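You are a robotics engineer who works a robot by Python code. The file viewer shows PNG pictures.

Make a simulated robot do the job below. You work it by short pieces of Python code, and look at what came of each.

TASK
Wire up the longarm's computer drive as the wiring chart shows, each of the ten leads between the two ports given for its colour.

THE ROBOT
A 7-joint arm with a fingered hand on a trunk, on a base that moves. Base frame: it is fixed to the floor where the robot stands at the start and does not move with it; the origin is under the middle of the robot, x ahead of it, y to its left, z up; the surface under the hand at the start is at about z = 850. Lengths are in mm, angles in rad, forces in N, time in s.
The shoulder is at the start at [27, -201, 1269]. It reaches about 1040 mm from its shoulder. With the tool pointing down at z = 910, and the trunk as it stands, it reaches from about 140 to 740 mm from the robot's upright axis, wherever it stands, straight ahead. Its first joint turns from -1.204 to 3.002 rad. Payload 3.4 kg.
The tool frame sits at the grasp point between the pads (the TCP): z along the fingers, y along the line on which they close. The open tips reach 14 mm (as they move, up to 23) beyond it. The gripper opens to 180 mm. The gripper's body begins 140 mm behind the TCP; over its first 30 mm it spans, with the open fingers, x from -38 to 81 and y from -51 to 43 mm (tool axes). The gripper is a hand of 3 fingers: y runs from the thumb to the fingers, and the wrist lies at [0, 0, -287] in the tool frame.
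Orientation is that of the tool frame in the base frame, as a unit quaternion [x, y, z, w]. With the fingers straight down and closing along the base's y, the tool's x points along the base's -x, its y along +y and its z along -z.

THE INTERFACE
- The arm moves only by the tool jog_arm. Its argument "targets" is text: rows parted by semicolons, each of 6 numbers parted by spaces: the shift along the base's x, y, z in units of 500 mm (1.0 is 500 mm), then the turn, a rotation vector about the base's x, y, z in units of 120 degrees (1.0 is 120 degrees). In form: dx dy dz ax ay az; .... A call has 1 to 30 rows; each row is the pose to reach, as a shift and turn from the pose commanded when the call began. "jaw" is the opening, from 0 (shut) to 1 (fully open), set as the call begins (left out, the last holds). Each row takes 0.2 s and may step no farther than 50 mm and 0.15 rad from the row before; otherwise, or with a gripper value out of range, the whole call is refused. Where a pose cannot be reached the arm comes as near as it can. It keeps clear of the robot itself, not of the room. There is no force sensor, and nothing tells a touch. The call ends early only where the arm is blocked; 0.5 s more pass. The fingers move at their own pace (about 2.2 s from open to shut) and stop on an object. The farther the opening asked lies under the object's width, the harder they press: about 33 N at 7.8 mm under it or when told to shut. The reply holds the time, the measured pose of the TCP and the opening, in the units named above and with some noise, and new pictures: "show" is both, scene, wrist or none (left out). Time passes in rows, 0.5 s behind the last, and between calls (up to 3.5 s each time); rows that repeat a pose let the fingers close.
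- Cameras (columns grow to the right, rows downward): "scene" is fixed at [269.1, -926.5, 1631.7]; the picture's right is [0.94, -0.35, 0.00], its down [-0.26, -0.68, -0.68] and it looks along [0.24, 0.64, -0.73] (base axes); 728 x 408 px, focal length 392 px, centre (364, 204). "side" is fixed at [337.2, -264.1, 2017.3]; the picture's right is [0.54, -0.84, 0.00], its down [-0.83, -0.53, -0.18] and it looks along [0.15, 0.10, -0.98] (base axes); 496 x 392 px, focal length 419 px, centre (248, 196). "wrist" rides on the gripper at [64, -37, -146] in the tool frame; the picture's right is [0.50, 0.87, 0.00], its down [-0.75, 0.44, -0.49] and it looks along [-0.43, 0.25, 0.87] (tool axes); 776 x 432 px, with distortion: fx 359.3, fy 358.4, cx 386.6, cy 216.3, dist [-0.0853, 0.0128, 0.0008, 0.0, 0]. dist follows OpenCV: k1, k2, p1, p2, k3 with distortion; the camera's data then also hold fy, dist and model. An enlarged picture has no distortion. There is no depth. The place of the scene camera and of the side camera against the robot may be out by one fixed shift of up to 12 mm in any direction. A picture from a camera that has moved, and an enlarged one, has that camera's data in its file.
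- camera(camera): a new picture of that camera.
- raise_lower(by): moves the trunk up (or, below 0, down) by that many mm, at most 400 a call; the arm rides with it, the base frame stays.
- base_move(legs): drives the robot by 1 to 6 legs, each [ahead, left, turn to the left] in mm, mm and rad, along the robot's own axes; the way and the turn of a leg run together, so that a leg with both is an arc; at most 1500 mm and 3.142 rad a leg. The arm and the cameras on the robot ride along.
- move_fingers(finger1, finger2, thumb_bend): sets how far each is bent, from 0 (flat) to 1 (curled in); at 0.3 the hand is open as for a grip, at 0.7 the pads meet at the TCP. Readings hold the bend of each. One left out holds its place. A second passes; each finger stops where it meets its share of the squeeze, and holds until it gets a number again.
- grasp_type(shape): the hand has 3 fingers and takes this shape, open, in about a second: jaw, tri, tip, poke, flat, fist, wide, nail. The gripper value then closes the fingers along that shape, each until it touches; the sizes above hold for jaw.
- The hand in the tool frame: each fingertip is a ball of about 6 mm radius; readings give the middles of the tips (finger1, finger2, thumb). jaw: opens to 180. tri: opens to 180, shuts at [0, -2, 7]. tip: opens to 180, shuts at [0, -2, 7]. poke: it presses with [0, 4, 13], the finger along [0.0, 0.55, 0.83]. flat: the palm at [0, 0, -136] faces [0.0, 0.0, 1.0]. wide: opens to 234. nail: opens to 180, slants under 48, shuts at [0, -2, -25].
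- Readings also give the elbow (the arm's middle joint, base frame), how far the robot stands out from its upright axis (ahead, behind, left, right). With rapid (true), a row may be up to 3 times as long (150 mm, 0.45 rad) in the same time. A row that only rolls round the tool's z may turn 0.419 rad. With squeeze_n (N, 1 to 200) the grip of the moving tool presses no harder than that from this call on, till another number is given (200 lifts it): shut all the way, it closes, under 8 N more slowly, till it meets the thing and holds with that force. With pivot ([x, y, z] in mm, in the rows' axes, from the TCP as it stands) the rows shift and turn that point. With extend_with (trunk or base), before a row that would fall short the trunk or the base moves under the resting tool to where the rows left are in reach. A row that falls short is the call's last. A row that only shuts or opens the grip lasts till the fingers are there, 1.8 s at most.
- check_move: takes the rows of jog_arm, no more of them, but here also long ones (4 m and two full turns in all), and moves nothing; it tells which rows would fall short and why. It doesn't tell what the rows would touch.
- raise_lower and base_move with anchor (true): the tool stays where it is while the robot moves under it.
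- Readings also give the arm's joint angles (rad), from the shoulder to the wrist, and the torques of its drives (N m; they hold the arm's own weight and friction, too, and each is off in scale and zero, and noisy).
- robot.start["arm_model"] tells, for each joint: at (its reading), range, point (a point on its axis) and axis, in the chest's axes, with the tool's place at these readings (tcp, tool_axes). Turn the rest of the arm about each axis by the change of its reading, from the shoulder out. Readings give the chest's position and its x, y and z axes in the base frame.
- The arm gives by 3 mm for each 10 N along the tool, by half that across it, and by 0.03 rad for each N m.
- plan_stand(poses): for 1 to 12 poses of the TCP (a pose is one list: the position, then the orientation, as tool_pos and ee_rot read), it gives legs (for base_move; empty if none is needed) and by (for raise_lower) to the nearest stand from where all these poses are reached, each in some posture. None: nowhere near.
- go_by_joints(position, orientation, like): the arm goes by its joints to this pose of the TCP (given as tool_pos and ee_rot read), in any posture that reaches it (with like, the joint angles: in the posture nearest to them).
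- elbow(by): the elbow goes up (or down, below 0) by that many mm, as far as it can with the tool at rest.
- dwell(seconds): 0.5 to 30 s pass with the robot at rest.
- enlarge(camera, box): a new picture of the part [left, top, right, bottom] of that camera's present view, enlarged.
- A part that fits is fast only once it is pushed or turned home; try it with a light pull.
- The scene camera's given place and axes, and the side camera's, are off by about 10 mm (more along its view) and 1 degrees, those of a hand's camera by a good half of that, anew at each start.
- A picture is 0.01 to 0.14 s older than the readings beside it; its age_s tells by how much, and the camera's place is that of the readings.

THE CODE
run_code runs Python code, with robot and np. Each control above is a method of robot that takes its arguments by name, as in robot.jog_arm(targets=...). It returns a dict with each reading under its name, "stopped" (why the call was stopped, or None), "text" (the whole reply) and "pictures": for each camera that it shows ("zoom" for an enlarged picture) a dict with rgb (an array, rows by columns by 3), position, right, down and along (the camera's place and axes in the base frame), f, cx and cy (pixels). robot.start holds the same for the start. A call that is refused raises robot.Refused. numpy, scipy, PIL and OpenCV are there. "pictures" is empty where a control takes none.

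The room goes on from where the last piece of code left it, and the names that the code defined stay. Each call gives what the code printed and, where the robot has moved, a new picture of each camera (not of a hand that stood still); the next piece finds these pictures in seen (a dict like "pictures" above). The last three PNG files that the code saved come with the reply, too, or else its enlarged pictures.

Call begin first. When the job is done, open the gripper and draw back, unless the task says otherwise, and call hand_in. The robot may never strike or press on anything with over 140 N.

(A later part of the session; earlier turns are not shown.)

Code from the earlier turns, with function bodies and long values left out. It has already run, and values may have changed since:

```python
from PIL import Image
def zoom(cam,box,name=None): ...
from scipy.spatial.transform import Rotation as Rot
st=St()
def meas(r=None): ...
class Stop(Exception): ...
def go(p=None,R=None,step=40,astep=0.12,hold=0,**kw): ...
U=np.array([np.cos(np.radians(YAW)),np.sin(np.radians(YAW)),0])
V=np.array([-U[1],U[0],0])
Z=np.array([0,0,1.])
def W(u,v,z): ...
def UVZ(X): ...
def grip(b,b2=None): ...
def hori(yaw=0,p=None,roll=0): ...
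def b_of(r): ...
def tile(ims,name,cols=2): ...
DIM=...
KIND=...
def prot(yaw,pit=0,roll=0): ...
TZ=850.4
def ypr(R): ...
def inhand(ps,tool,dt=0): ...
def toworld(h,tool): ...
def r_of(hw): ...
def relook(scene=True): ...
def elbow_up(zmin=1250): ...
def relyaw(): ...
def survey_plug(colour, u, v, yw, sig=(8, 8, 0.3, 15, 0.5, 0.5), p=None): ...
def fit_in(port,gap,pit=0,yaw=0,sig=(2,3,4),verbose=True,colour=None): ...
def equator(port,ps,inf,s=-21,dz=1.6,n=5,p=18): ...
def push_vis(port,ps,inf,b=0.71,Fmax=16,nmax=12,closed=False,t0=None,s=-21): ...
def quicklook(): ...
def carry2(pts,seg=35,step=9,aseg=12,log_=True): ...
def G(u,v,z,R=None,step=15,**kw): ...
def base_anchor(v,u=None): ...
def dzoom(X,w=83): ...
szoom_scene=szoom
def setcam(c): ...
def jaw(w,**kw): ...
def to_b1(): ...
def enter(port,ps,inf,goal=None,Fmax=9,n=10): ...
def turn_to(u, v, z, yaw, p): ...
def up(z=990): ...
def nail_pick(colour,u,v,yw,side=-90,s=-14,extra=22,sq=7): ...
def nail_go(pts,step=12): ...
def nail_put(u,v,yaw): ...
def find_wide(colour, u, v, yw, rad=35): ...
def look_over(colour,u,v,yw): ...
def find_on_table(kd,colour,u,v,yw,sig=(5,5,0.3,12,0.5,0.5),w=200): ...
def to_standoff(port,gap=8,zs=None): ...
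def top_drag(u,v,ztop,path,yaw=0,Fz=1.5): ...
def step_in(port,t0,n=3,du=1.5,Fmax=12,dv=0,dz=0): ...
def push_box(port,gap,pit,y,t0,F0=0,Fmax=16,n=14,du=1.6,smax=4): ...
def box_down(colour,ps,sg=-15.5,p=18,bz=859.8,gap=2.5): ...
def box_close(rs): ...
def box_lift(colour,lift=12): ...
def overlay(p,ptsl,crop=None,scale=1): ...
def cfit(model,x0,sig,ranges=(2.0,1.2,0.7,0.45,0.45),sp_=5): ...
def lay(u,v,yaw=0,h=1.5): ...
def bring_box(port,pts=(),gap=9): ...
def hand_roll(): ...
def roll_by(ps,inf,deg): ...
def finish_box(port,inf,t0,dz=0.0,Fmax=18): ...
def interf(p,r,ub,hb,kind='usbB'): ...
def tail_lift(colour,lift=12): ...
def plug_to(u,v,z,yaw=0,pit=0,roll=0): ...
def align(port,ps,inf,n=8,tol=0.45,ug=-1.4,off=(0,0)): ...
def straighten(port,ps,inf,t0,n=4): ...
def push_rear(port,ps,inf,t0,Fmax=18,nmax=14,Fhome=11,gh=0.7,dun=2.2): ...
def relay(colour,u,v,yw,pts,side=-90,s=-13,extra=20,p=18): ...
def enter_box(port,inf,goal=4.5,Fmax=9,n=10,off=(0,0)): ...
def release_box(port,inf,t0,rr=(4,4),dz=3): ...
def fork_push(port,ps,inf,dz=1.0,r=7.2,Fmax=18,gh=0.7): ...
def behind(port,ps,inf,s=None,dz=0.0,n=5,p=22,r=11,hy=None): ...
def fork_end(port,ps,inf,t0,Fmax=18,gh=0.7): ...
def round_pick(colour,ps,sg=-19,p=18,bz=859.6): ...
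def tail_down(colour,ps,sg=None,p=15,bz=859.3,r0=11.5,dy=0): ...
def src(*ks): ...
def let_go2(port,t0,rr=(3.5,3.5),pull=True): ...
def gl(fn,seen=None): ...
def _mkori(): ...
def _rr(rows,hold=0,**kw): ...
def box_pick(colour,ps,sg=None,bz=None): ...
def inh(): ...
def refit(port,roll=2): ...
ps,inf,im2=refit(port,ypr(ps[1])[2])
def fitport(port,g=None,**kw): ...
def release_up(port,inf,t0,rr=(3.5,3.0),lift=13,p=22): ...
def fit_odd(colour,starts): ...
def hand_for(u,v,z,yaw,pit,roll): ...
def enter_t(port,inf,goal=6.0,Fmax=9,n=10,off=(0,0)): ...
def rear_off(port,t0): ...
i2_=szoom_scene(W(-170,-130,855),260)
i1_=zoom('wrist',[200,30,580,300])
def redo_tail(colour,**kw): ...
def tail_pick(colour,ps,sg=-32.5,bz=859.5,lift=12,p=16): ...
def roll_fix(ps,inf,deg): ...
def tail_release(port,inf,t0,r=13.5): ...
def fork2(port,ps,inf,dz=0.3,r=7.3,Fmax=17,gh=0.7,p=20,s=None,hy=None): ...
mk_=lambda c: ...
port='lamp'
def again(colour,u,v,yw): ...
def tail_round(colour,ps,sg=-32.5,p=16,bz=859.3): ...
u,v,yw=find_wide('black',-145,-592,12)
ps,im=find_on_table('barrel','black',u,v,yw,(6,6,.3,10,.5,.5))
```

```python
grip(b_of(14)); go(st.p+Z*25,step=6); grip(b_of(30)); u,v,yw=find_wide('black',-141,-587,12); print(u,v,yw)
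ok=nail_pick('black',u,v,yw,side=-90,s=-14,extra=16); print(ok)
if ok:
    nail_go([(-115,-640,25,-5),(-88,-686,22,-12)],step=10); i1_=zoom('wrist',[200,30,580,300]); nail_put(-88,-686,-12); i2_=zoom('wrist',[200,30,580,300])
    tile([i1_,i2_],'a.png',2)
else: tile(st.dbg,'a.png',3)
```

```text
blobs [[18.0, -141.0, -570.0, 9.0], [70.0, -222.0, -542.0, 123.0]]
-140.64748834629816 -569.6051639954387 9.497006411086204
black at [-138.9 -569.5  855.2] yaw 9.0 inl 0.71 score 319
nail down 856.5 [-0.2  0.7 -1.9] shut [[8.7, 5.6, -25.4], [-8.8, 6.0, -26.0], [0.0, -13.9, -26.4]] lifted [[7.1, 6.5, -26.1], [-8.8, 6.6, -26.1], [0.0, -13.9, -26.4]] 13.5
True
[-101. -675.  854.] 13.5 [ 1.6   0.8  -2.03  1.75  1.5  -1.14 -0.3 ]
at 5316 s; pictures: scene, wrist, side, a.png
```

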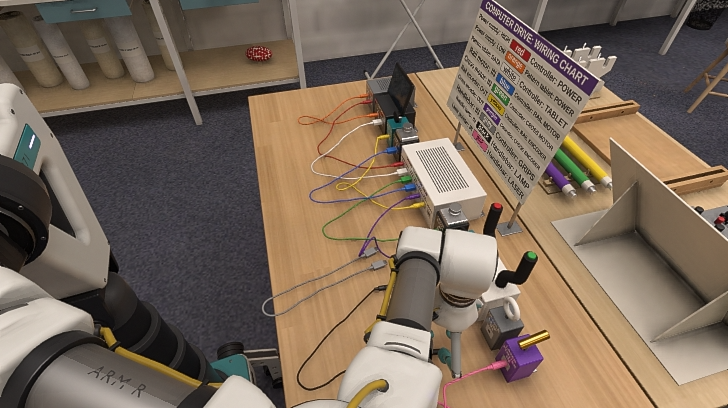

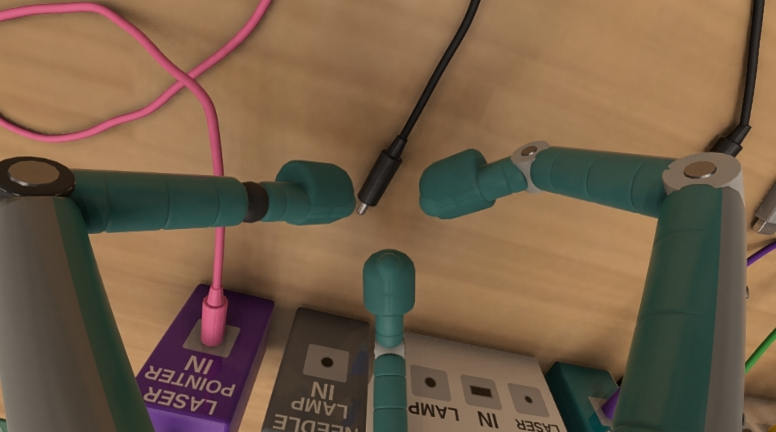

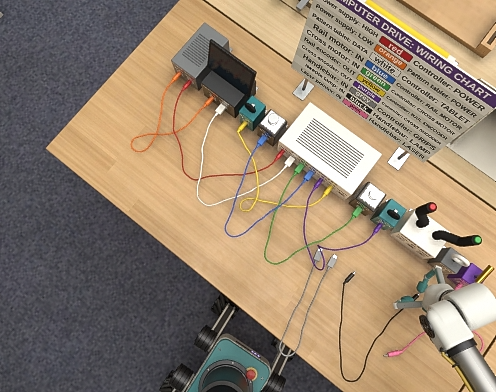

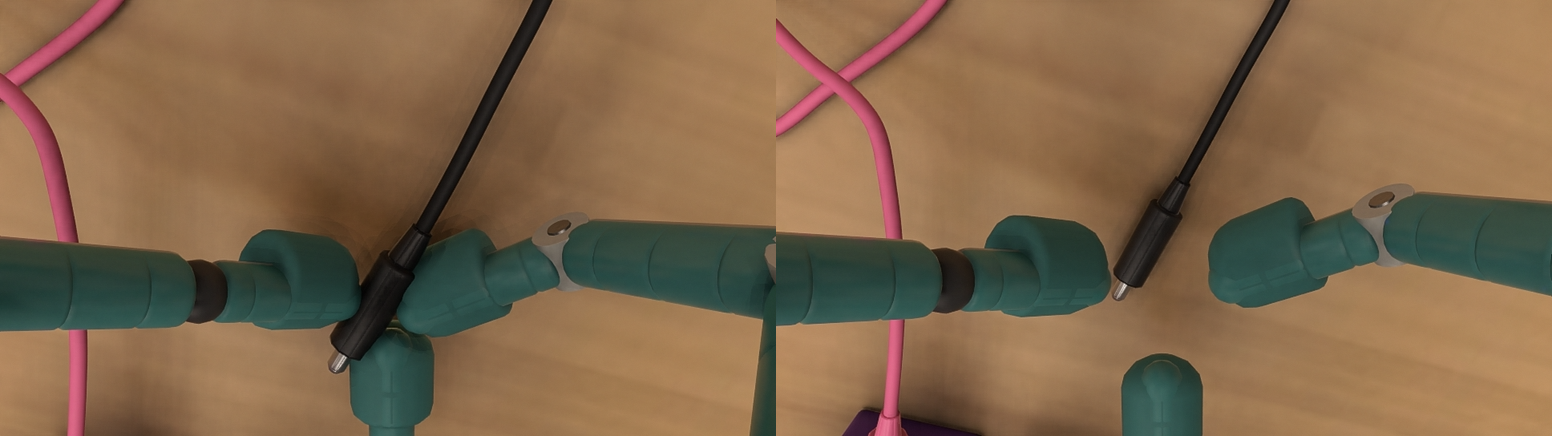

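```python
G(-170,-530,950,hori(-90,0),step=20); jaw(46); 
u,v,yw=find_wide('black',-150,-515,0); Image.fromarray(st.top).save('b.png')
ok=nail_pick('black',u,v,yw,side=-90,s=-14,extra=16); print(ok)
if ok:
    nail_go([(-125,-565,25,-5),(-88,-618,22,-8)],step=10); i1_=zoom('wrist',[200,30,580,300]); nail_put(-88,-618,-8); i2_=robot.camera(camera='wrist')['pictures']['wrist']
    tile([i1_,i2_],'a.png',2)
else: tile(st.dbg,'a.png',3)
```

```text
[-169. -530.  950.] elbow [287.7, -815.8, 1346.5] j [ 1.7   0.64 -1.92  1.99  1.54 -1.28 -0.13] [[17.5, 10.4, -24.3], [-18.3, 10.8, -25.1]] None
blobs [[2.0, -152.0, -517.0, -6.0], [101.0, -72.0, -485.0, -83.0]]
black at [-149.  -517.   855.8] yaw -6.8 inl 0.59 score 228
nail down 857.7 [ 0.1  0.8 -1.5] shut [[7.9, 7.2, -26.8], [-8.1, 7.6, -27.3], [0.5, -13.1, -25.6]] lifted [[8.1, 5.9, -26.7], [-8.1, 7.6, -27.3], [-0.1, -13.6, -26.0]] 14.1
True
[-101. -609.  857.] 14.1 [ 1.54  0.67 -1.98  1.72  1.47 -1.16 -0.26]
at 5348 s; pictures: scene, wrist, side, b.png, a.png
```

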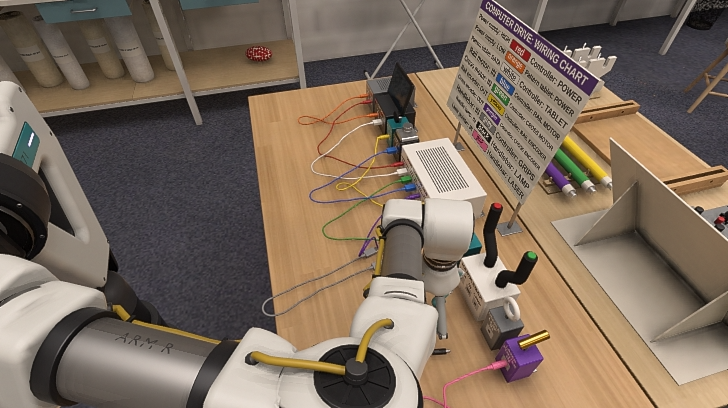

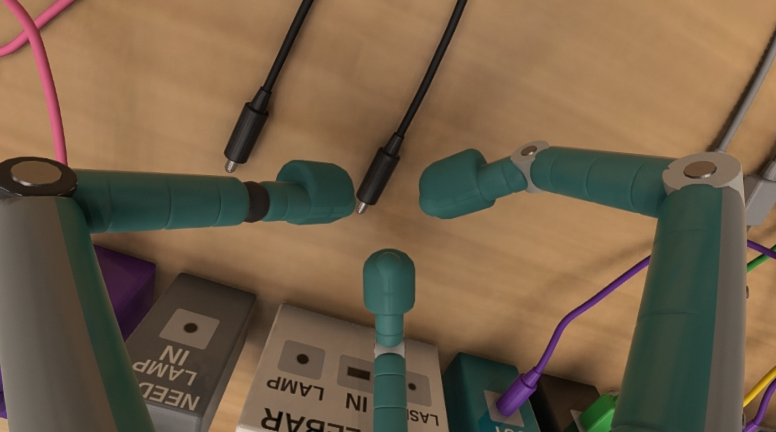

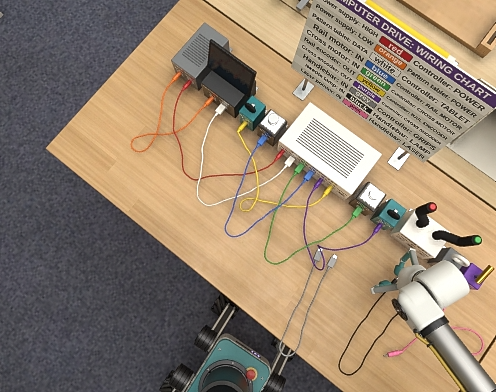

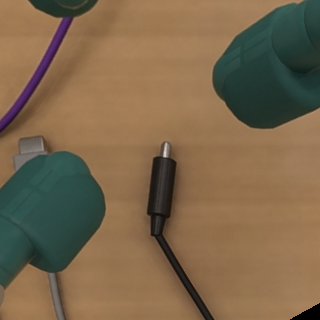

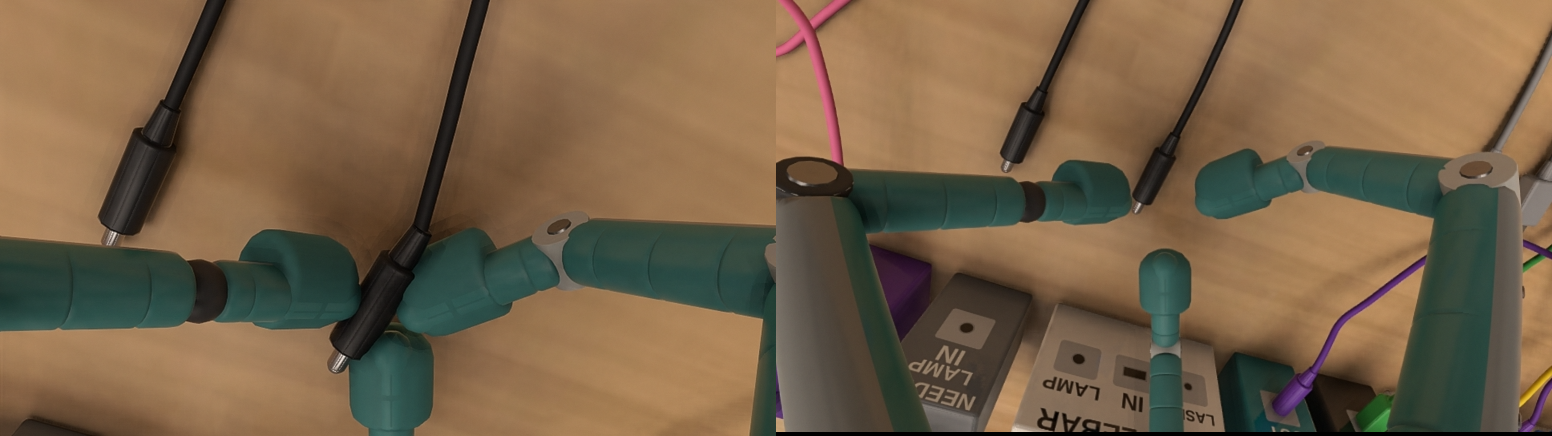

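```python
go(st.p+Z*50-U*30,step=15); up(1000); turn_to(-150,-660,1000,-10,16); to_b1()
base_anchor(-520,-700); elbow_up(1300)
turn_to(-120,-675,960,-10,16)
u,v,yw=look_over('black',-88,-684,-12); ps,top=survey_plug('black',u,v,yw,sig=(4,4,.3,8,.5,.5),p=16)
def tail_try(colour,ps,n=3,sgs=(-33.2,-33.6,-32.9),**kw):
    for k in range(n):
        ps2=tail_round(colour,ps,sg=sgs[k%len(sgs)],**kw); f=st.last['fingertips'][:2]
        if ps2 is not None and abs(relyaw())<5 and abs(f[0][0]+f[1][0])<2.2 and abs(f[0][1]-f[1][1])<2.2: return ps2
        q=UVZ(st.pk[0]); yw=ypr(st.pk[1])[0]
        if ps2 is not None:
            go(st.p-Z*max(0,ps2[0][2]-(TZ+DIM[KIND[colour]]['hh'])-0.5),step=2,hold=1); grip(b_of(9))
        grip(b_of(13)); go(st.p+Z*25,step=6); grip(b_of(30)); u,v,yw=find_wide(colour,q[0]+4,q[1],yw)
        ps,im=find_on_table(KIND[colour],colour,u,v,yw,(6,6,.3,10,.5,.5))
    raise Stop('no even pinch')
ps=tail_try('black',ps)
```

```text
[[36.5, 21.0, 7.1], [-38.0, 22.3, 8.3], [0.1, 54.2, -38.4]]
base None (array([-702.  , -517.47]), -0.002) tool [-149. -661.  999.] [219.2, -923.5, 1371.6]
blobs [[2.0, -89.0, -685.0, -11.0], [66.0, -92.0, -617.0, -6.0]]
black at [ -89.3 -685.1  855.5] yaw -11.5 inl 0.68 score 279
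  blocked area left/right mm2 [0.0, 0.0]
black at [ -88.2 -686.1  855.3] yaw -11.2 inl 0.57 score 303
black at [ -89.3 -685.   855.2] yaw -11.0 inl 0.54 score 305
  balls [[-34.9, -12.3, 2.4], [-34.9, 12.2, 2.8]] mid [-34.9  -0.1   2.6] bz 859.5
[[4.6, 1.0, 6.0], [-5.0, 1.7, 6.1]]
plug [ -88.6 -685.7  867.2] ypr [ -8.8 -12.4   0. ] inl 0.83 balls [-32.9  -2.   -1.3] [-33.    7.5  -0.4]
frac 0.83 relyaw 2.6 [[4.5, 2.6, 6.5], [-5.0, 2.6, 5.5]]
at 5382 s; pictures: scene, wrist, side, a.png
```

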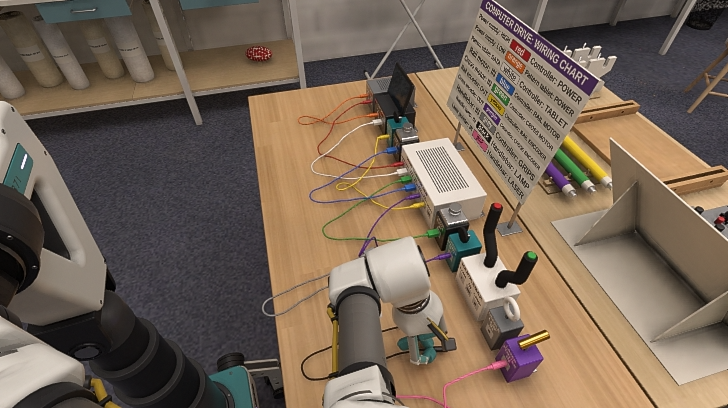

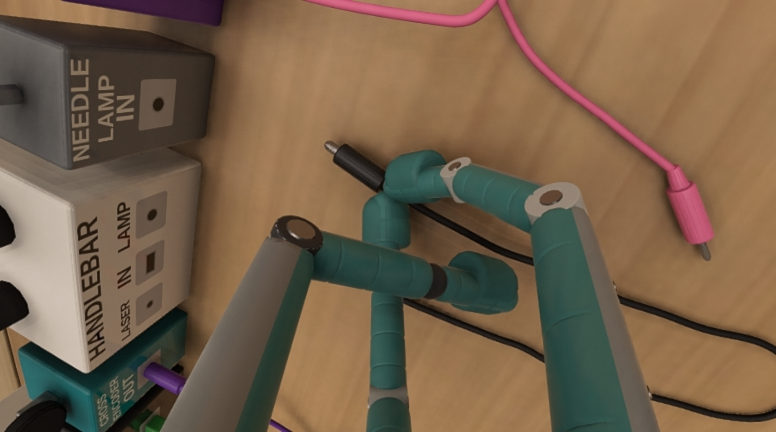

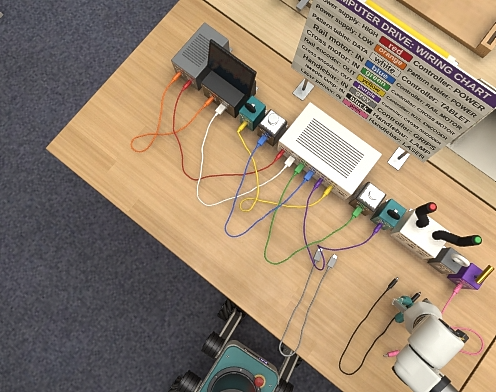

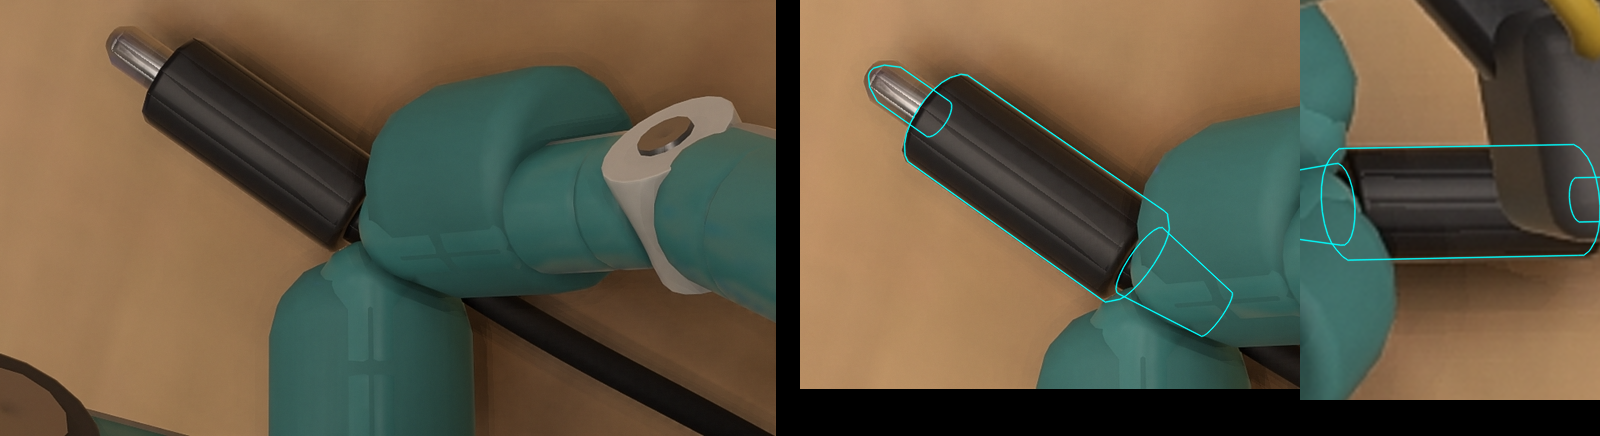

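```python
setcam('side'); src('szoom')
g=toworld(st.H,meas()); st.H=inhand((g[0]-Z*1.5,prot(ypr(g[1])[0],-4,0)),meas())
ps,im=relook()
carry2([(-65,-683,872,-3),(-48,-683,889,0)],seg=15,step=6,aseg=10); inh()
ps,im2=relook(); tile([im,im2,dzoom(W(-25,-682,889),83)],'a.png',2)
```

```text
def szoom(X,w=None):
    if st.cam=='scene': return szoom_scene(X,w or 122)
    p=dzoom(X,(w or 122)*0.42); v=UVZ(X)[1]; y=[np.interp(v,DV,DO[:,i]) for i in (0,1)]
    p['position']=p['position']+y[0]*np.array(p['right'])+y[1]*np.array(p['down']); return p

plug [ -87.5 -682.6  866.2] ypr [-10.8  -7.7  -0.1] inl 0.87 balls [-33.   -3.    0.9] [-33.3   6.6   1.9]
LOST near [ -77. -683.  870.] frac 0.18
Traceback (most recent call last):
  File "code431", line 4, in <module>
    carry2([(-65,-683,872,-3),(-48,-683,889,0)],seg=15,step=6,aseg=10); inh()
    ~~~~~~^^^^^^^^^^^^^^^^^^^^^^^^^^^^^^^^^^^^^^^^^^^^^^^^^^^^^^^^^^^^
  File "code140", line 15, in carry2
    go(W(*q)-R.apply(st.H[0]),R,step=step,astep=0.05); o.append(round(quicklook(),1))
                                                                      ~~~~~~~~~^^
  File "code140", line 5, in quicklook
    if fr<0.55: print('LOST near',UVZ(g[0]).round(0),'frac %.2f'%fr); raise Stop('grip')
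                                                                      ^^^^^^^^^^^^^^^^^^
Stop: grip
at 5384 s; pictures: scene, wrist, side, 9113_zoom.png, 9114_zoom.png, 9116_zoom.png
```

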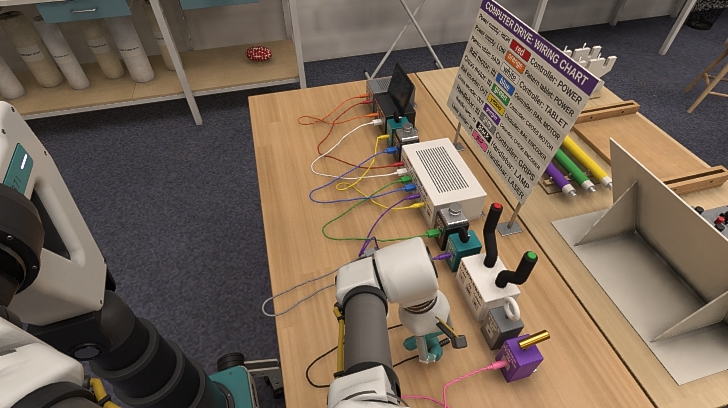

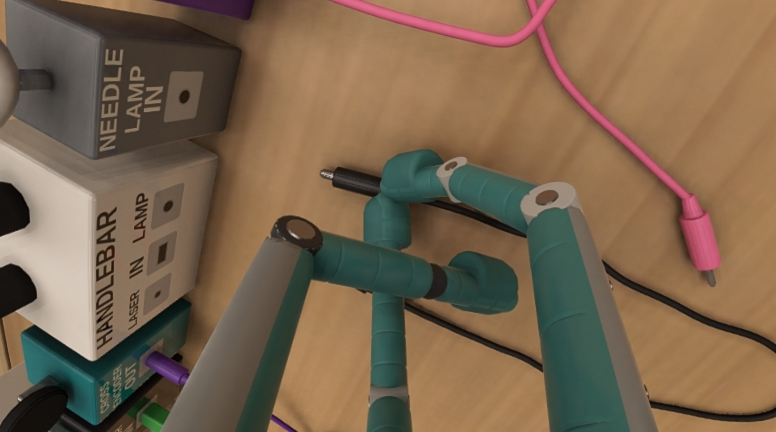

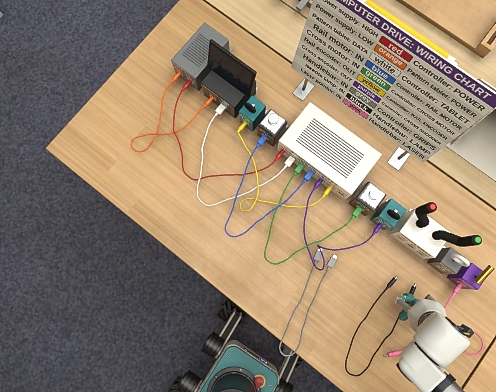

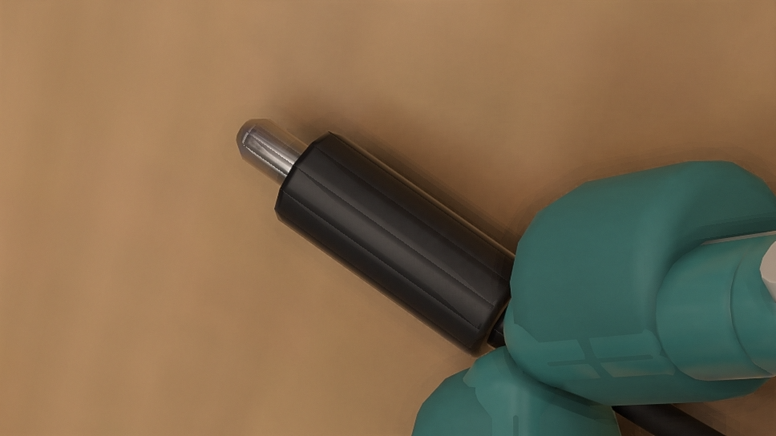

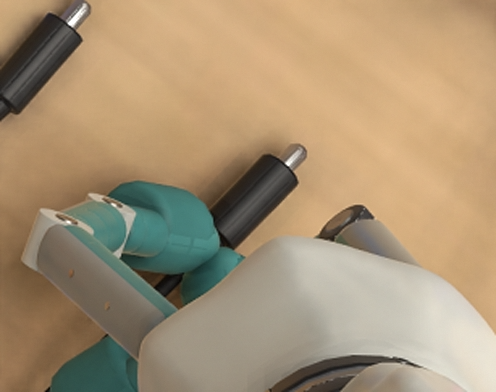

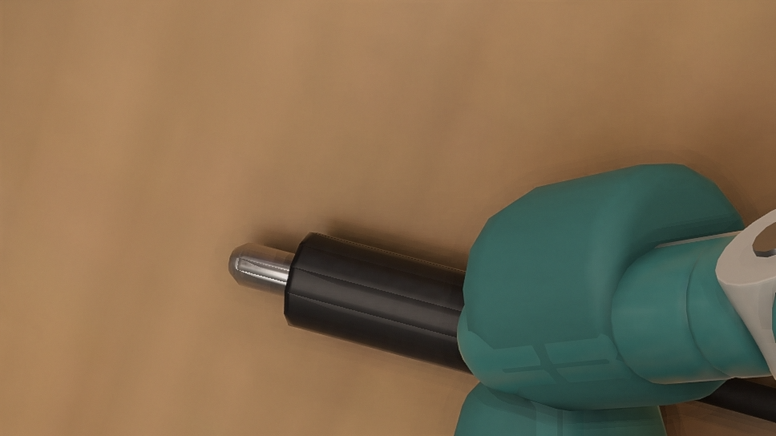

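```python
def refind(colour,u,v,yw):
    grip(b_of(13)); go(st.p+Z*25,step=6); grip(b_of(30)); u,v,yw=find_wide(colour,u,v,yw)
    ps,im=find_on_table(KIND[colour],colour,u,v,yw,(6,6,.3,10,.5,.5)); return ps
def wiggle():
    p0_,R_0=st.p.copy(),st.R; o=[]
    for du,dv,dz,dy in ((6,0,2,5),(-4,4,4,-5),(0,0,2,0)):
        go(p0_+U*du+V*dv+Z*dz,Rot.from_rotvec(Z*np.radians(dy))*R_0,step=5,astep=0.05); o.append(round(quicklook(),1))
    print('wiggle',o,st.last['fingertips'][:2])
ps=refind('black',-85,-672,12)
ps=tail_try('black',ps,sgs=(-35.2,-34.6,-35.8),bz=859.5); wiggle(); ps,im=relook(); tile([st.dbg[-1],im],'a.png',2)
```

```text
blobs [[12.0, -76.0, -664.0, 12.0], [81.0, -61.0, -589.0, 51.0], [84.0, -161.0, -602.0, 102.0]]
black at [ -75.1 -664.2  855.4] yaw 11.6 inl 0.80 score 302
black at [ -76.5 -665.1  855.1] yaw 11.9 inl 0.54 score 299
black at [ -75.  -664.9  855.8] yaw 12.2 inl 0.55 score 320
  balls [[-38.1, -10.9, 3.7], [-37.3, 11.4, 2.7]] mid [-37.7   0.2   3.2] bz 860.2
[[5.3, 0.7, 6.6], [-4.8, 1.1, 6.0]]
plug [ -71.9 -663.8  866.3] ypr [12.8 -0.2 -0. ] inl 0.88 balls [-35.6  -5.    5.4] [-35.9   5.1   5.9]
frac 0.81 relyaw 1.2 [[5.3, 0.7, 6.6], [-4.8, 1.1, 6.0]]
wiggle [1.5, 3.4, 3.9] [[5.3, 0.7, 6.6], [-4.9, 1.3, 6.4]]
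plug [ -72.8 -662.7  867.5] ypr [15.8 -2.6 -0.1] inl 0.89 balls [-36.1  -5.    5.4] [-36.    5.2   5.4]
at 5410 s; pictures: scene, wrist, side, a.png
```

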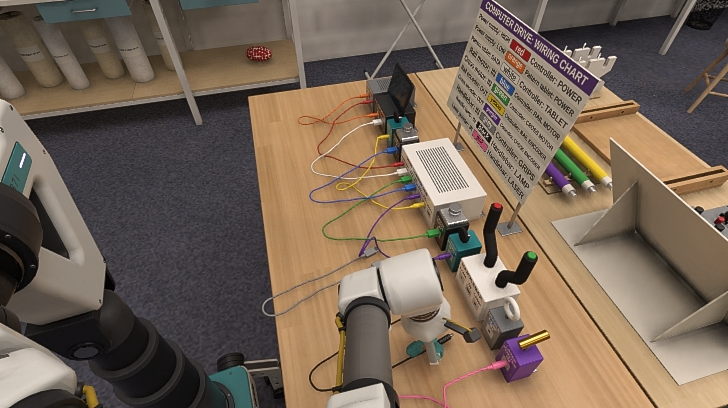

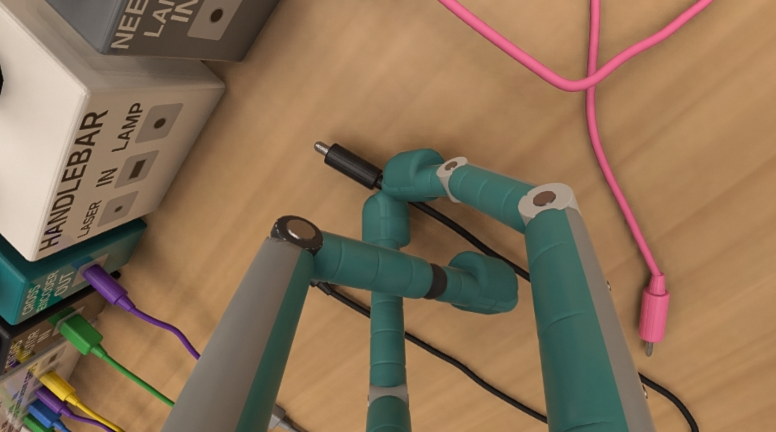

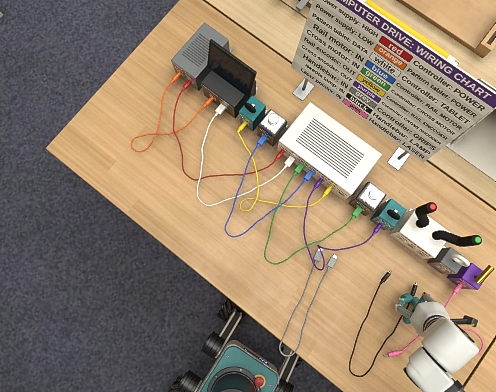

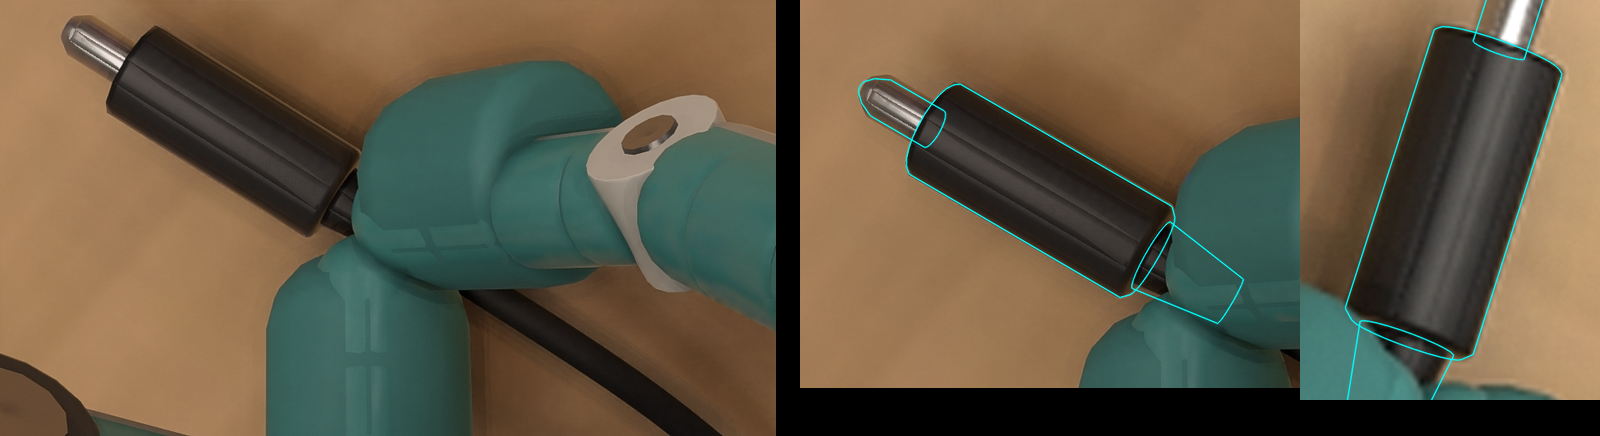

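```python
carry2([(-62,-680,869,2),(-48,-683,889,0)],seg=12,step=5,aseg=7); inh()
ps,im=relook(); ps,inf,im=to_standoff(port,gap=8); tile([im],'a.png',1)
```

```text
relyaw [5.0, 6.5, 7.0, 7.7, 8.1]
plug [ -47. -680.  890.] [ 0.6 -6.   0.6] H [ -4.4 -30.7  23.8] [[5.3, 0.7, 6.6], [-4.9, 1.3, 6.4]] [238.0, -911.6, 1316.8]
plug [ -46.9 -679.6  888.7] ypr [-0.5 -3.3  0.5] inl 0.82 balls [-37.   -5.9   7.2] [-36.3   4.3   7.2]
tip [-7.5  0.1 -0.8] root [-17.    0.   -0.7] ypr [ 0.3 -0.4  0.3] inl 0.85 ncc 0.71 dt [ 0.8 -1.5 -0.9] [-0.1 -0.1] balls [-37.   -5.9   7. ] [-36.3   4.3   7. ]
at 5423 s; pictures: scene, wrist, side, a.png
```

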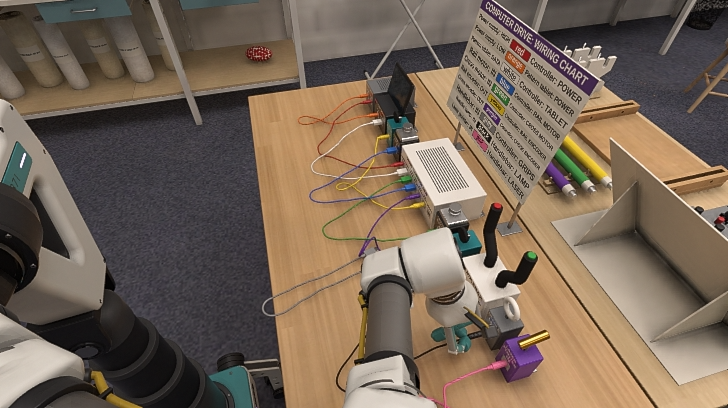

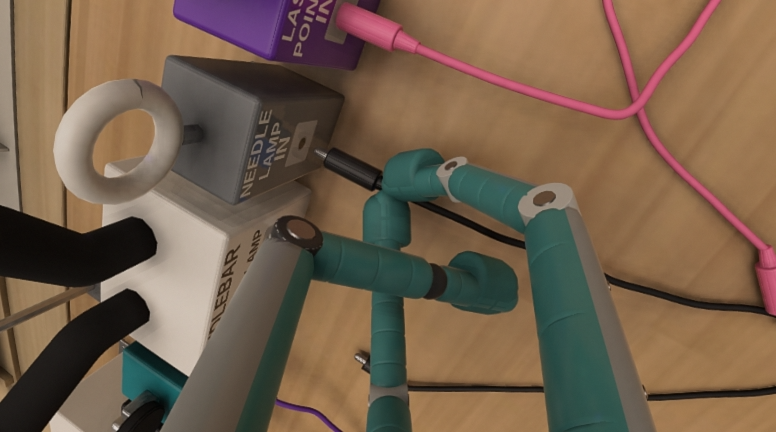

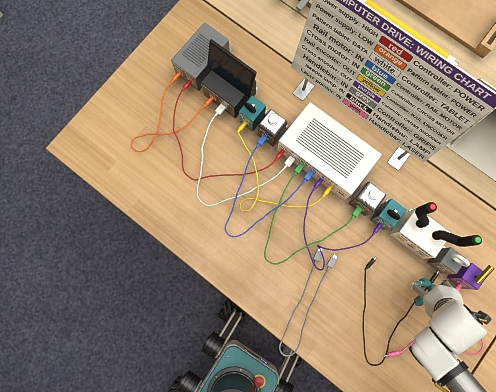

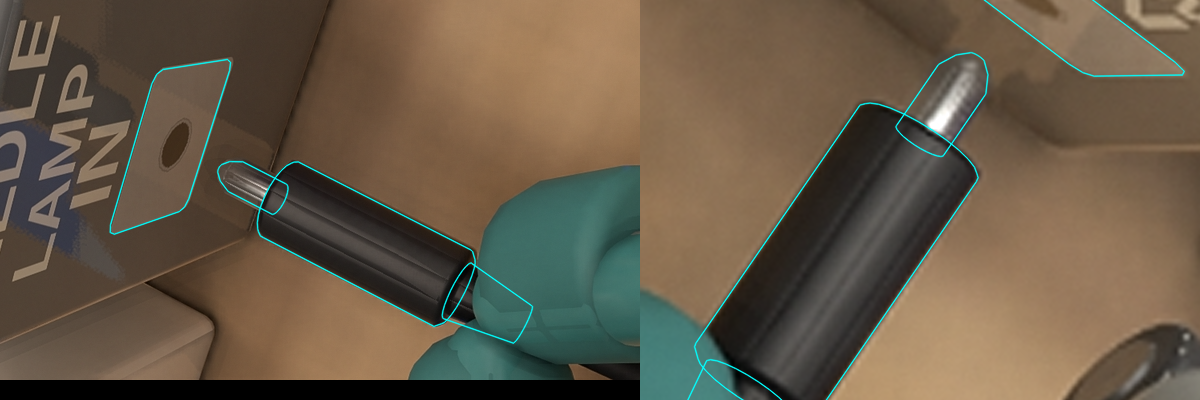

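```python
ps,inf,ims=align(port,ps,inf); i0_=ims[-1]
ps,inf,ims,t0=enter(port,ps,inf,goal=4.2,Fmax=8); st.inf,st.t0=inf,t0
tile([i0_,ims[-1]],'a.png',1)
```

```text
tip [-3.9 -0.3 -0.2] root [-13.4  -0.4  -0. ] ypr [ 0.4 -0.9  0.3] inl 0.83 ncc 0.69 dt [ 1.   1.  -0.2] [ 0.1 -0.1] balls [-37.2  -5.9   7.1] [-36.4   4.3   7.1]
tip [-2.9  0.6 -0.4] root [-12.4   0.5  -0.3] ypr [ 0.5 -0.7  0.3] inl 0.82 ncc 0.69 dt [1.5 1.2 0.2] [ 0.  -0.2] balls [-37.4  -6.    7.4] [-36.6   4.2   7.4]
tip [-1.5 -0.4  0.1] root [-11.   -0.5   0.3] ypr [ 0.4 -0.9  0.3] inl 0.82 ncc 0.70 dt [0.5 0.2 0.4] [-0. -0.] balls [-37.3  -6.    7.3] [-36.6   4.2   7.3]
tip [-0.4  0.4  0.3] root [-9.9  0.3  0.4] ypr [ 0.4 -0.8  0.3] inl 0.88 ncc 0.71 dt [-0.8 -1.4  0.1] [-0. -0.] balls [-37.3  -5.9   7. ] [-36.5   4.3   7. ]
     F [ 0.2 -0.2 -0.7] [[5.3, 0.7, 6.6], [-4.9, 1.3, 6.4]]
tip [ 0.5 -0.2 -0.3] root [-9.  -0.1 -0.1] ypr [-0.8 -1.5  0.3] inl 0.94 ncc 0.69 dt [ 0.5 -1.   0.2] [-0. -0.] balls [-36.9  -5.8   6.9] [-36.4   4.4   6.9]
     F [ 0.4 -0.2  0.8] [[5.3, 0.7, 6.6], [-4.9, 1.3, 6.4]]
tip [ 1.3 -0.3 -0.5] root [-8.2 -0.1 -0.4] ypr [-1.3 -0.7  0.3] inl 0.92 ncc 0.67 dt [ 0.9 -1.9 -0.6] [-0. -0.] balls [-37.8  -5.    6.8] [-37.4   3.9   7.8]
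     F [ 3.   0.3 -0.6] [[4.5, 2.8, 7.0], [-4.4, 3.0, 5.9]]
gap 6.7 depth 2.8 yaw -3.1 pit -1.8 roll 0.0 off [-0.2 -0.5] inl 1.00 ncc 0.66 score 563 dt [ 0.2 -1.  -0.2] balls [-37.2  -5.6   7.5] [-34.6   3.7   7.8]
     F [ 3.9 -0.7 -0.4] [[3.7, 1.5, 6.2], [-5.7, -0.3, 6.7]]
gap 7.5 depth 2.0 yaw -1.1 pit 15.6 roll -0.0 off [-0.1 -0.5] inl 0.99 ncc 0.63 score 413 dt [ 0.1 -0.7 -0.4] balls [-23.8  -1.4  23.5] [-33.6   0.7  19.4]
     F [ 0.1 -0.3  0.4] [[-0.6, -4.3, 3.0], [-1.7, 5.9, 6.4]]
at 5437 s; pictures: scene, wrist, side, a.png
```

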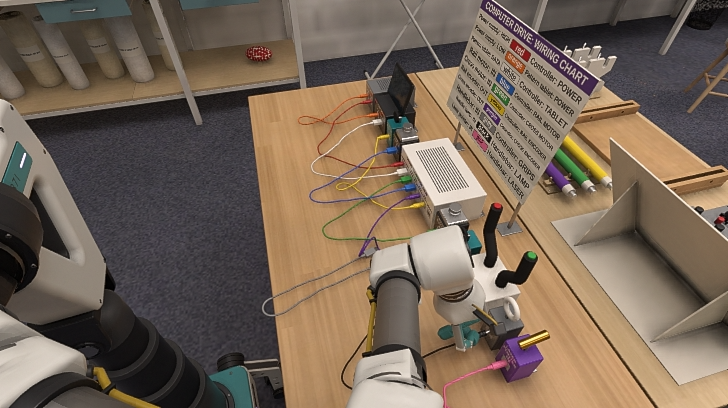

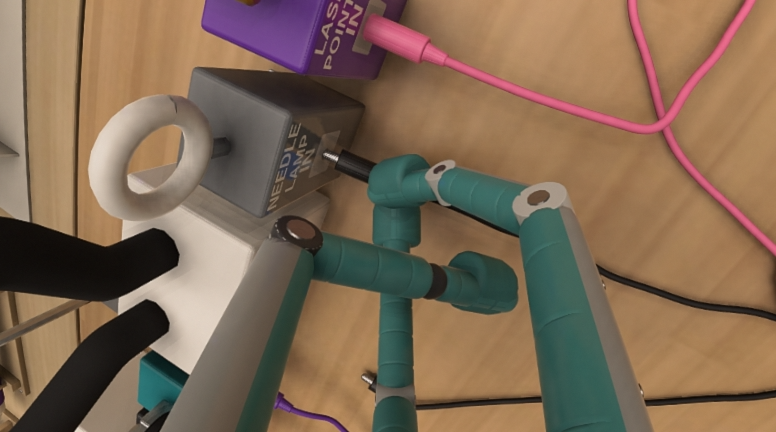

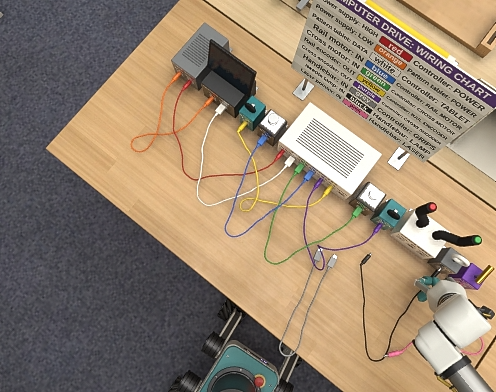

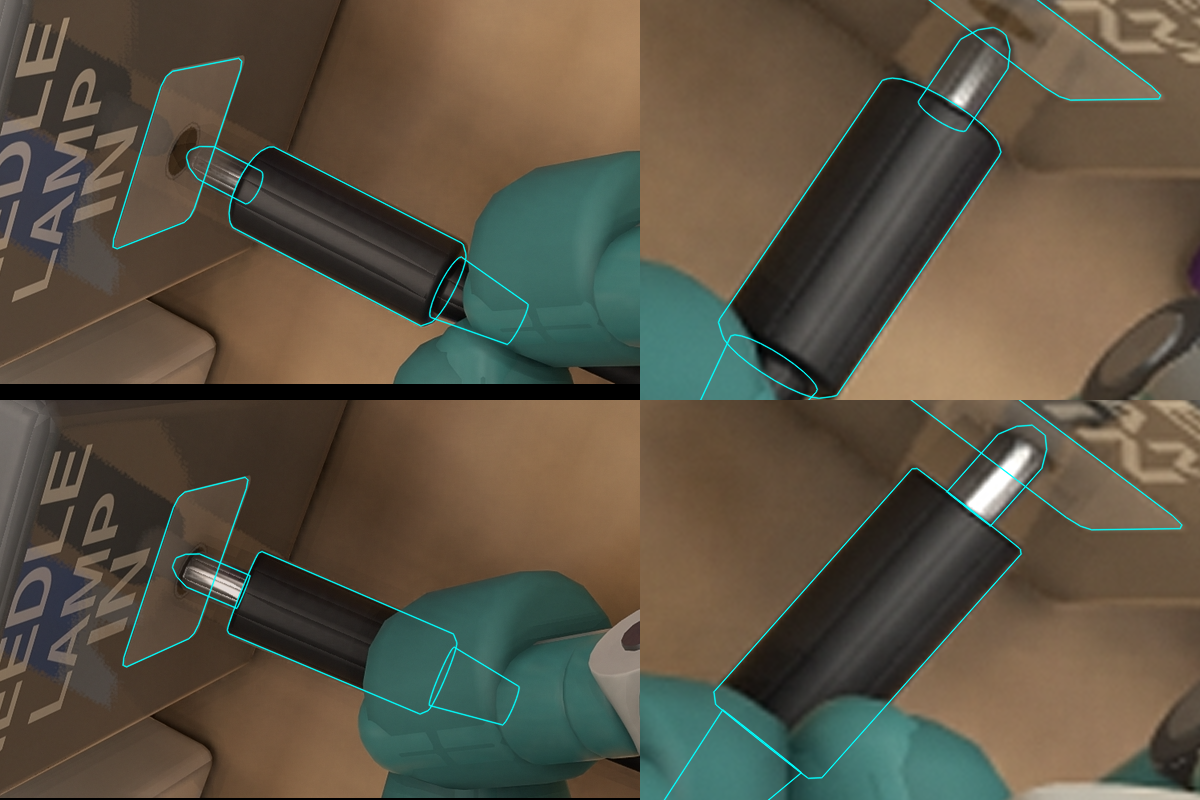

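```python
r0=r_of(5.8); grip(b_of(r0+4.0)); st.last=robot.dwell(seconds=0.5)
ps,inf,im=fit_in(port,inf['gap'],inf['pit'],inf['yaw'],sig=(1.5,3,3))
if inf['score']<120: tile([im],'a.png',1); raise Stop('lost')
ps,inf,im1=equator(port,ps,inf,s=-21.5,p=11); print(st.last['fingertips'][:2]); st.inf=inf
tile([im,im1],'a.png',1)
```

```text
gap 7.4 depth 2.1 yaw -1.2 pit 16.1 roll -0.0 off [-0.2 -0.4] inl 0.87 ncc 0.67 score 744 dt [ 0.2 -0.8 -0.4] balls [-38.8 -15.6  19.1] [-35.3  14.   19.1]
gap 7.4 depth 2.1 yaw -1.2 pit 15.6 roll 0.0 off [-0.2 -0.6] inl 0.82 ncc 0.65 score 770 dt [0.3 0.9 1.2] balls [-25.2 -15.6   2.5] [-24.9  14.2   3.2]
gap 7.4 depth 2.1 yaw -1.2 pit 15.9 roll 0.0 off [-0.2 -0.5] inl 0.84 ncc 0.59 score 799 dt [ 0.1 -1.  -0.4] balls [-23.9 -15.5   0.2] [-23.6  14.3   0.8]
gap 7.4 depth 2.1 yaw -1.3 pit 15.8 roll 0.0 off [-0.2 -0.5] inl 0.81 ncc 0.61 score 793 dt [ 0.1 -0.4  0.3] balls [-24.2 -14.8   0.2] [-24.   15.    0.9]
gap 7.4 depth 2.1 yaw -1.3 pit 15.7 roll 0.0 off [-0.3 -0.6] inl 0.82 ncc 0.62 score 783 dt [ 0.  -0.5 -0.2] balls [-24.8 -15.2   1.7] [-24.6  14.6   2.5]
gap 7.4 depth 2.1 yaw -1.3 pit 15.6 roll 0.0 off [-0.3 -0.6] inl 0.82 ncc 0.61 score 796 dt [-0.1 -0.4 -0.1] balls [-24.5 -15.1   1.4] [-24.3  14.7   2.1]
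  residual [ 0.2  0.1 -0.4]
[[15.0, 9.3, 7.1], [-14.8, 8.9, 6.4]]
at 5443 s; pictures: scene, wrist, side, a.png
```

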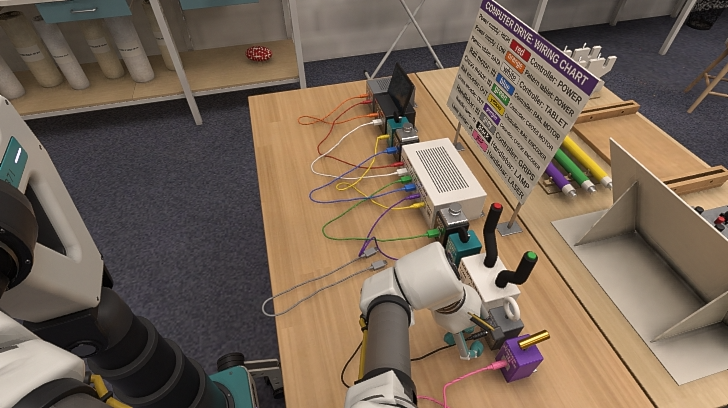

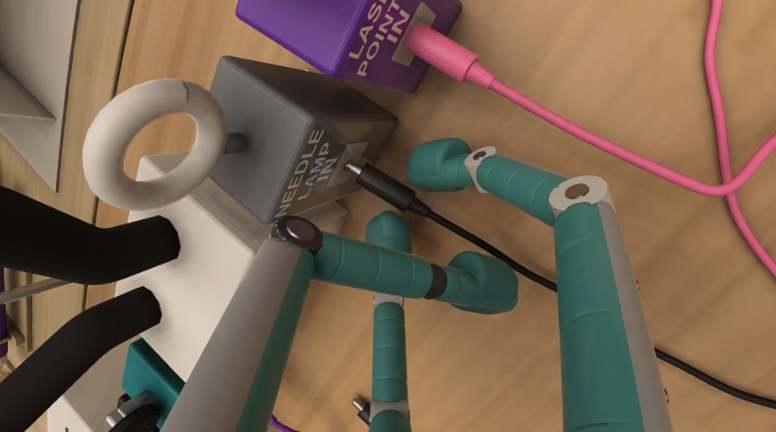

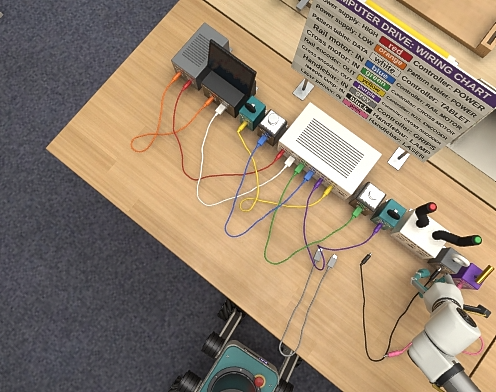

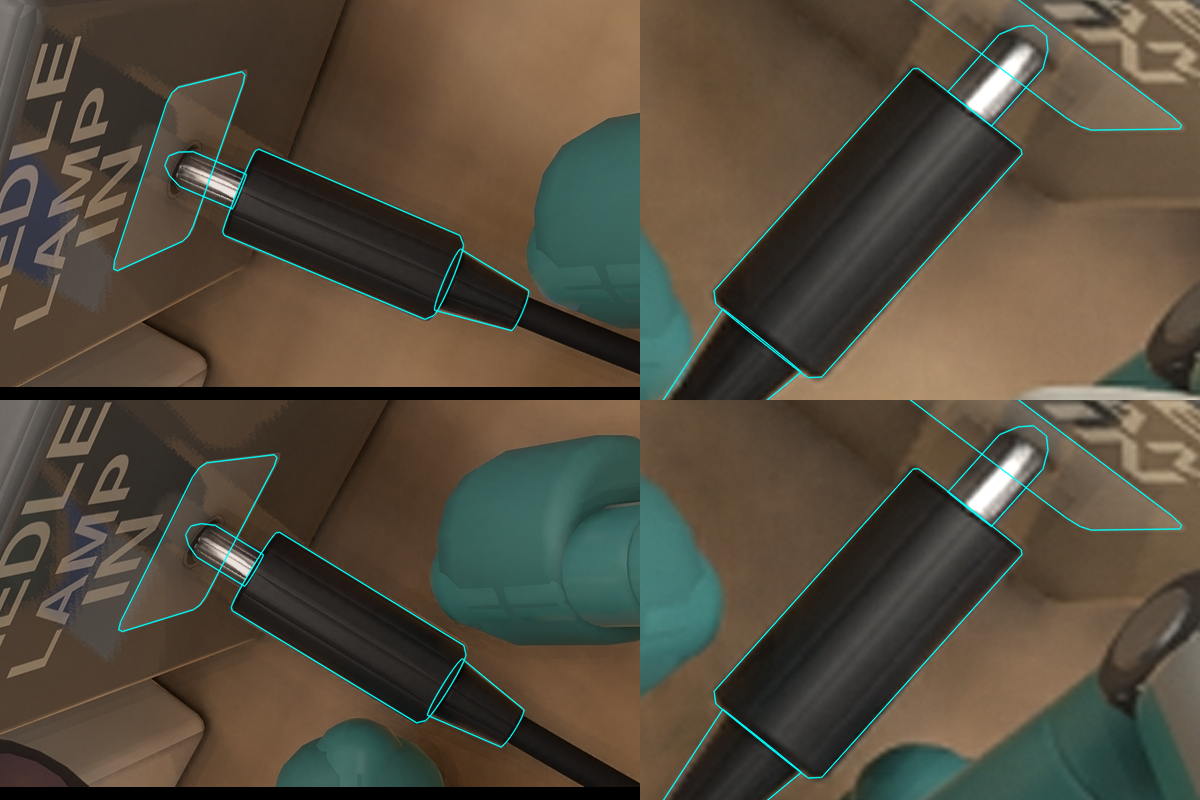

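```python
ps,inf,im1=equator(port,ps,inf,s=-21.0,dz=1.0,p=20)
ps,inf,ims,t0=push_vis(port,ps,inf,nmax=14); st.inf,st.t0=inf,t0
tile([im1]+ims[-1:],'a.png',1)
```

```text
gap 7.4 depth 2.1 yaw -1.1 pit 15.5 roll 0.0 off [-0.2 -0.5] inl 0.82 ncc 0.62 score 761 dt [ 0.8 -0.2  1. ] balls [-23.  -14.8  -1.5] [-22.8  15.   -0.7]
gap 7.5 depth 2.0 yaw -1.0 pit 16.0 roll 0.0 off [-0.1 -0.4] inl 0.78 ncc 0.62 score 757 dt [ 0.7  0.5 -0. ] balls [-24.2 -14.9   0.7] [-24.   14.9   1.5]
gap 7.4 depth 2.1 yaw -1.0 pit 15.9 roll -0.0 off [-0.1 -0.3] inl 0.78 ncc 0.64 score 739 dt [-0.2 -1.   0. ] balls [-24.  -15.2  -0.9] [-23.7  14.6  -0.1]
gap 7.4 depth 2.1 yaw -1.0 pit 15.8 roll -0.0 off [-0.1 -0.4] inl 0.77 ncc 0.62 score 763 dt [ 0.4 -0.5  0.4] balls [-23.3 -15.1   0.4] [-23.   14.7   1.2]
gap 7.4 depth 2.1 yaw -1.0 pit 15.9 roll -0.0 off [-0.1 -0.3] inl 0.79 ncc 0.62 score 775 dt [ 0.5 -0.5  0.3] balls [-23.3 -15.1   0.5] [-23.   14.7   1.3]
  residual [-0.4  0.1 -0.7]
  closed [[8.6, 2.5, 9.3], [-9.6, 2.6, 8.4]] [ 6.2 -0.   0.2]
gap 7.5 depth 2.0 yaw -3.0 pit 17.7 roll 0.0 off [-0.1 -0.3] inl 0.84 ncc 0.60 score 708 dt [ 0.1 -0.2 -0.4] balls [-18.9  -9.1   1.1] [-19.8   9.    2.2]
gap 6.4 depth 3.1 yaw -1.9 pit 2.0 roll 0.0 off [-0.4 -0.6] inl 0.82 ncc 0.59 score 639 dt [-0.1 -0.1 -0.3] balls [-20.1  -9.2   1.9] [-19.7   9.1   2.4]
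     F [ 6.5 -0.2  0.3] [[8.6, 3.5, 8.6], [-9.6, 2.6, 8.4]]
gap 5.6 depth 3.9 yaw -1.5 pit 0.7 roll 0.0 off [-0.3 -0.4] inl 0.85 ncc 0.57 score 657 dt [ 0.4 -0.7  0.3] balls [-19.1  -9.1   1.7] [-19.4   8.6   1.6]
     F [ 8.7 -0.1  0.5] [[8.6, 3.5, 8.6], [-9.1, 3.7, 8.7]]
gap 5.0 depth 4.5 yaw 2.0 pit 1.8 roll 0.0 off [-0.5 -0.4] inl 0.80 ncc 0.54 score 548 dt [ 0.   0.7 -0.5] balls [-19.5  -9.9   2. ] [-19.7   8.2   1.2]
     F [10.3 -0.2  1. ] [[9.7, 4.7, 8.5], [-8.4, 6.1, 8.7]]
gap 4.5 depth 5.0 yaw 0.9 pit -0.1 roll 0.0 off [-0.5 -0.4] inl 0.80 ncc 0.50 score 653 dt [ 1.   0.6 -0. ] balls [-19.6  -9.9   1. ] [-19.4   8.7   0.6]
     F [12.3  0.6  0.5] [[10.0, 6.5, 9.2], [-8.6, 7.1, 9.3]]
gap 4.0 depth 5.5 yaw 0.8 pit 0.9 roll 0.0 off [-0.4 -0.4] inl 0.76 ncc 0.45 score 608 dt [ 0.  -1.5 -0.4] balls [-18.4 -10.    1.2] [-19.   10.4  -0.3]
     F [14.5  0.7 -0.2] [[10.4, 6.7, 8.7], [-9.9, 8.4, 9.4]]
gap -2.4 depth 11.9 yaw 0.3 pit -0.2 roll 0.0 off [-0.3 -0.4] inl 0.79 ncc 0.37 score 684 dt [0.1 0.3 0.9] balls [-21.  -10.1   1.6] [-21.7  10.2   0.2]
     F [11.9  0.5  0.6] [[10.4, 6.7, 8.7], [-9.9, 8.4, 9.4]]
gap -2.2 depth 11.7 yaw 0.1 pit -0.4 roll 0.0 off [-0.1  0. ] inl 0.76 ncc 0.29 score 718 dt [-0.4  0.7  0.4] balls [-21.8  -9.9  -0.2] [-21.7  10.5  -0.5]
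     F [12.5  0.7  1.3] [[10.5, 7.9, 9.3], [-9.9, 8.4, 9.4]]
at 5459 s; pictures: scene, wrist, side, a.png
```

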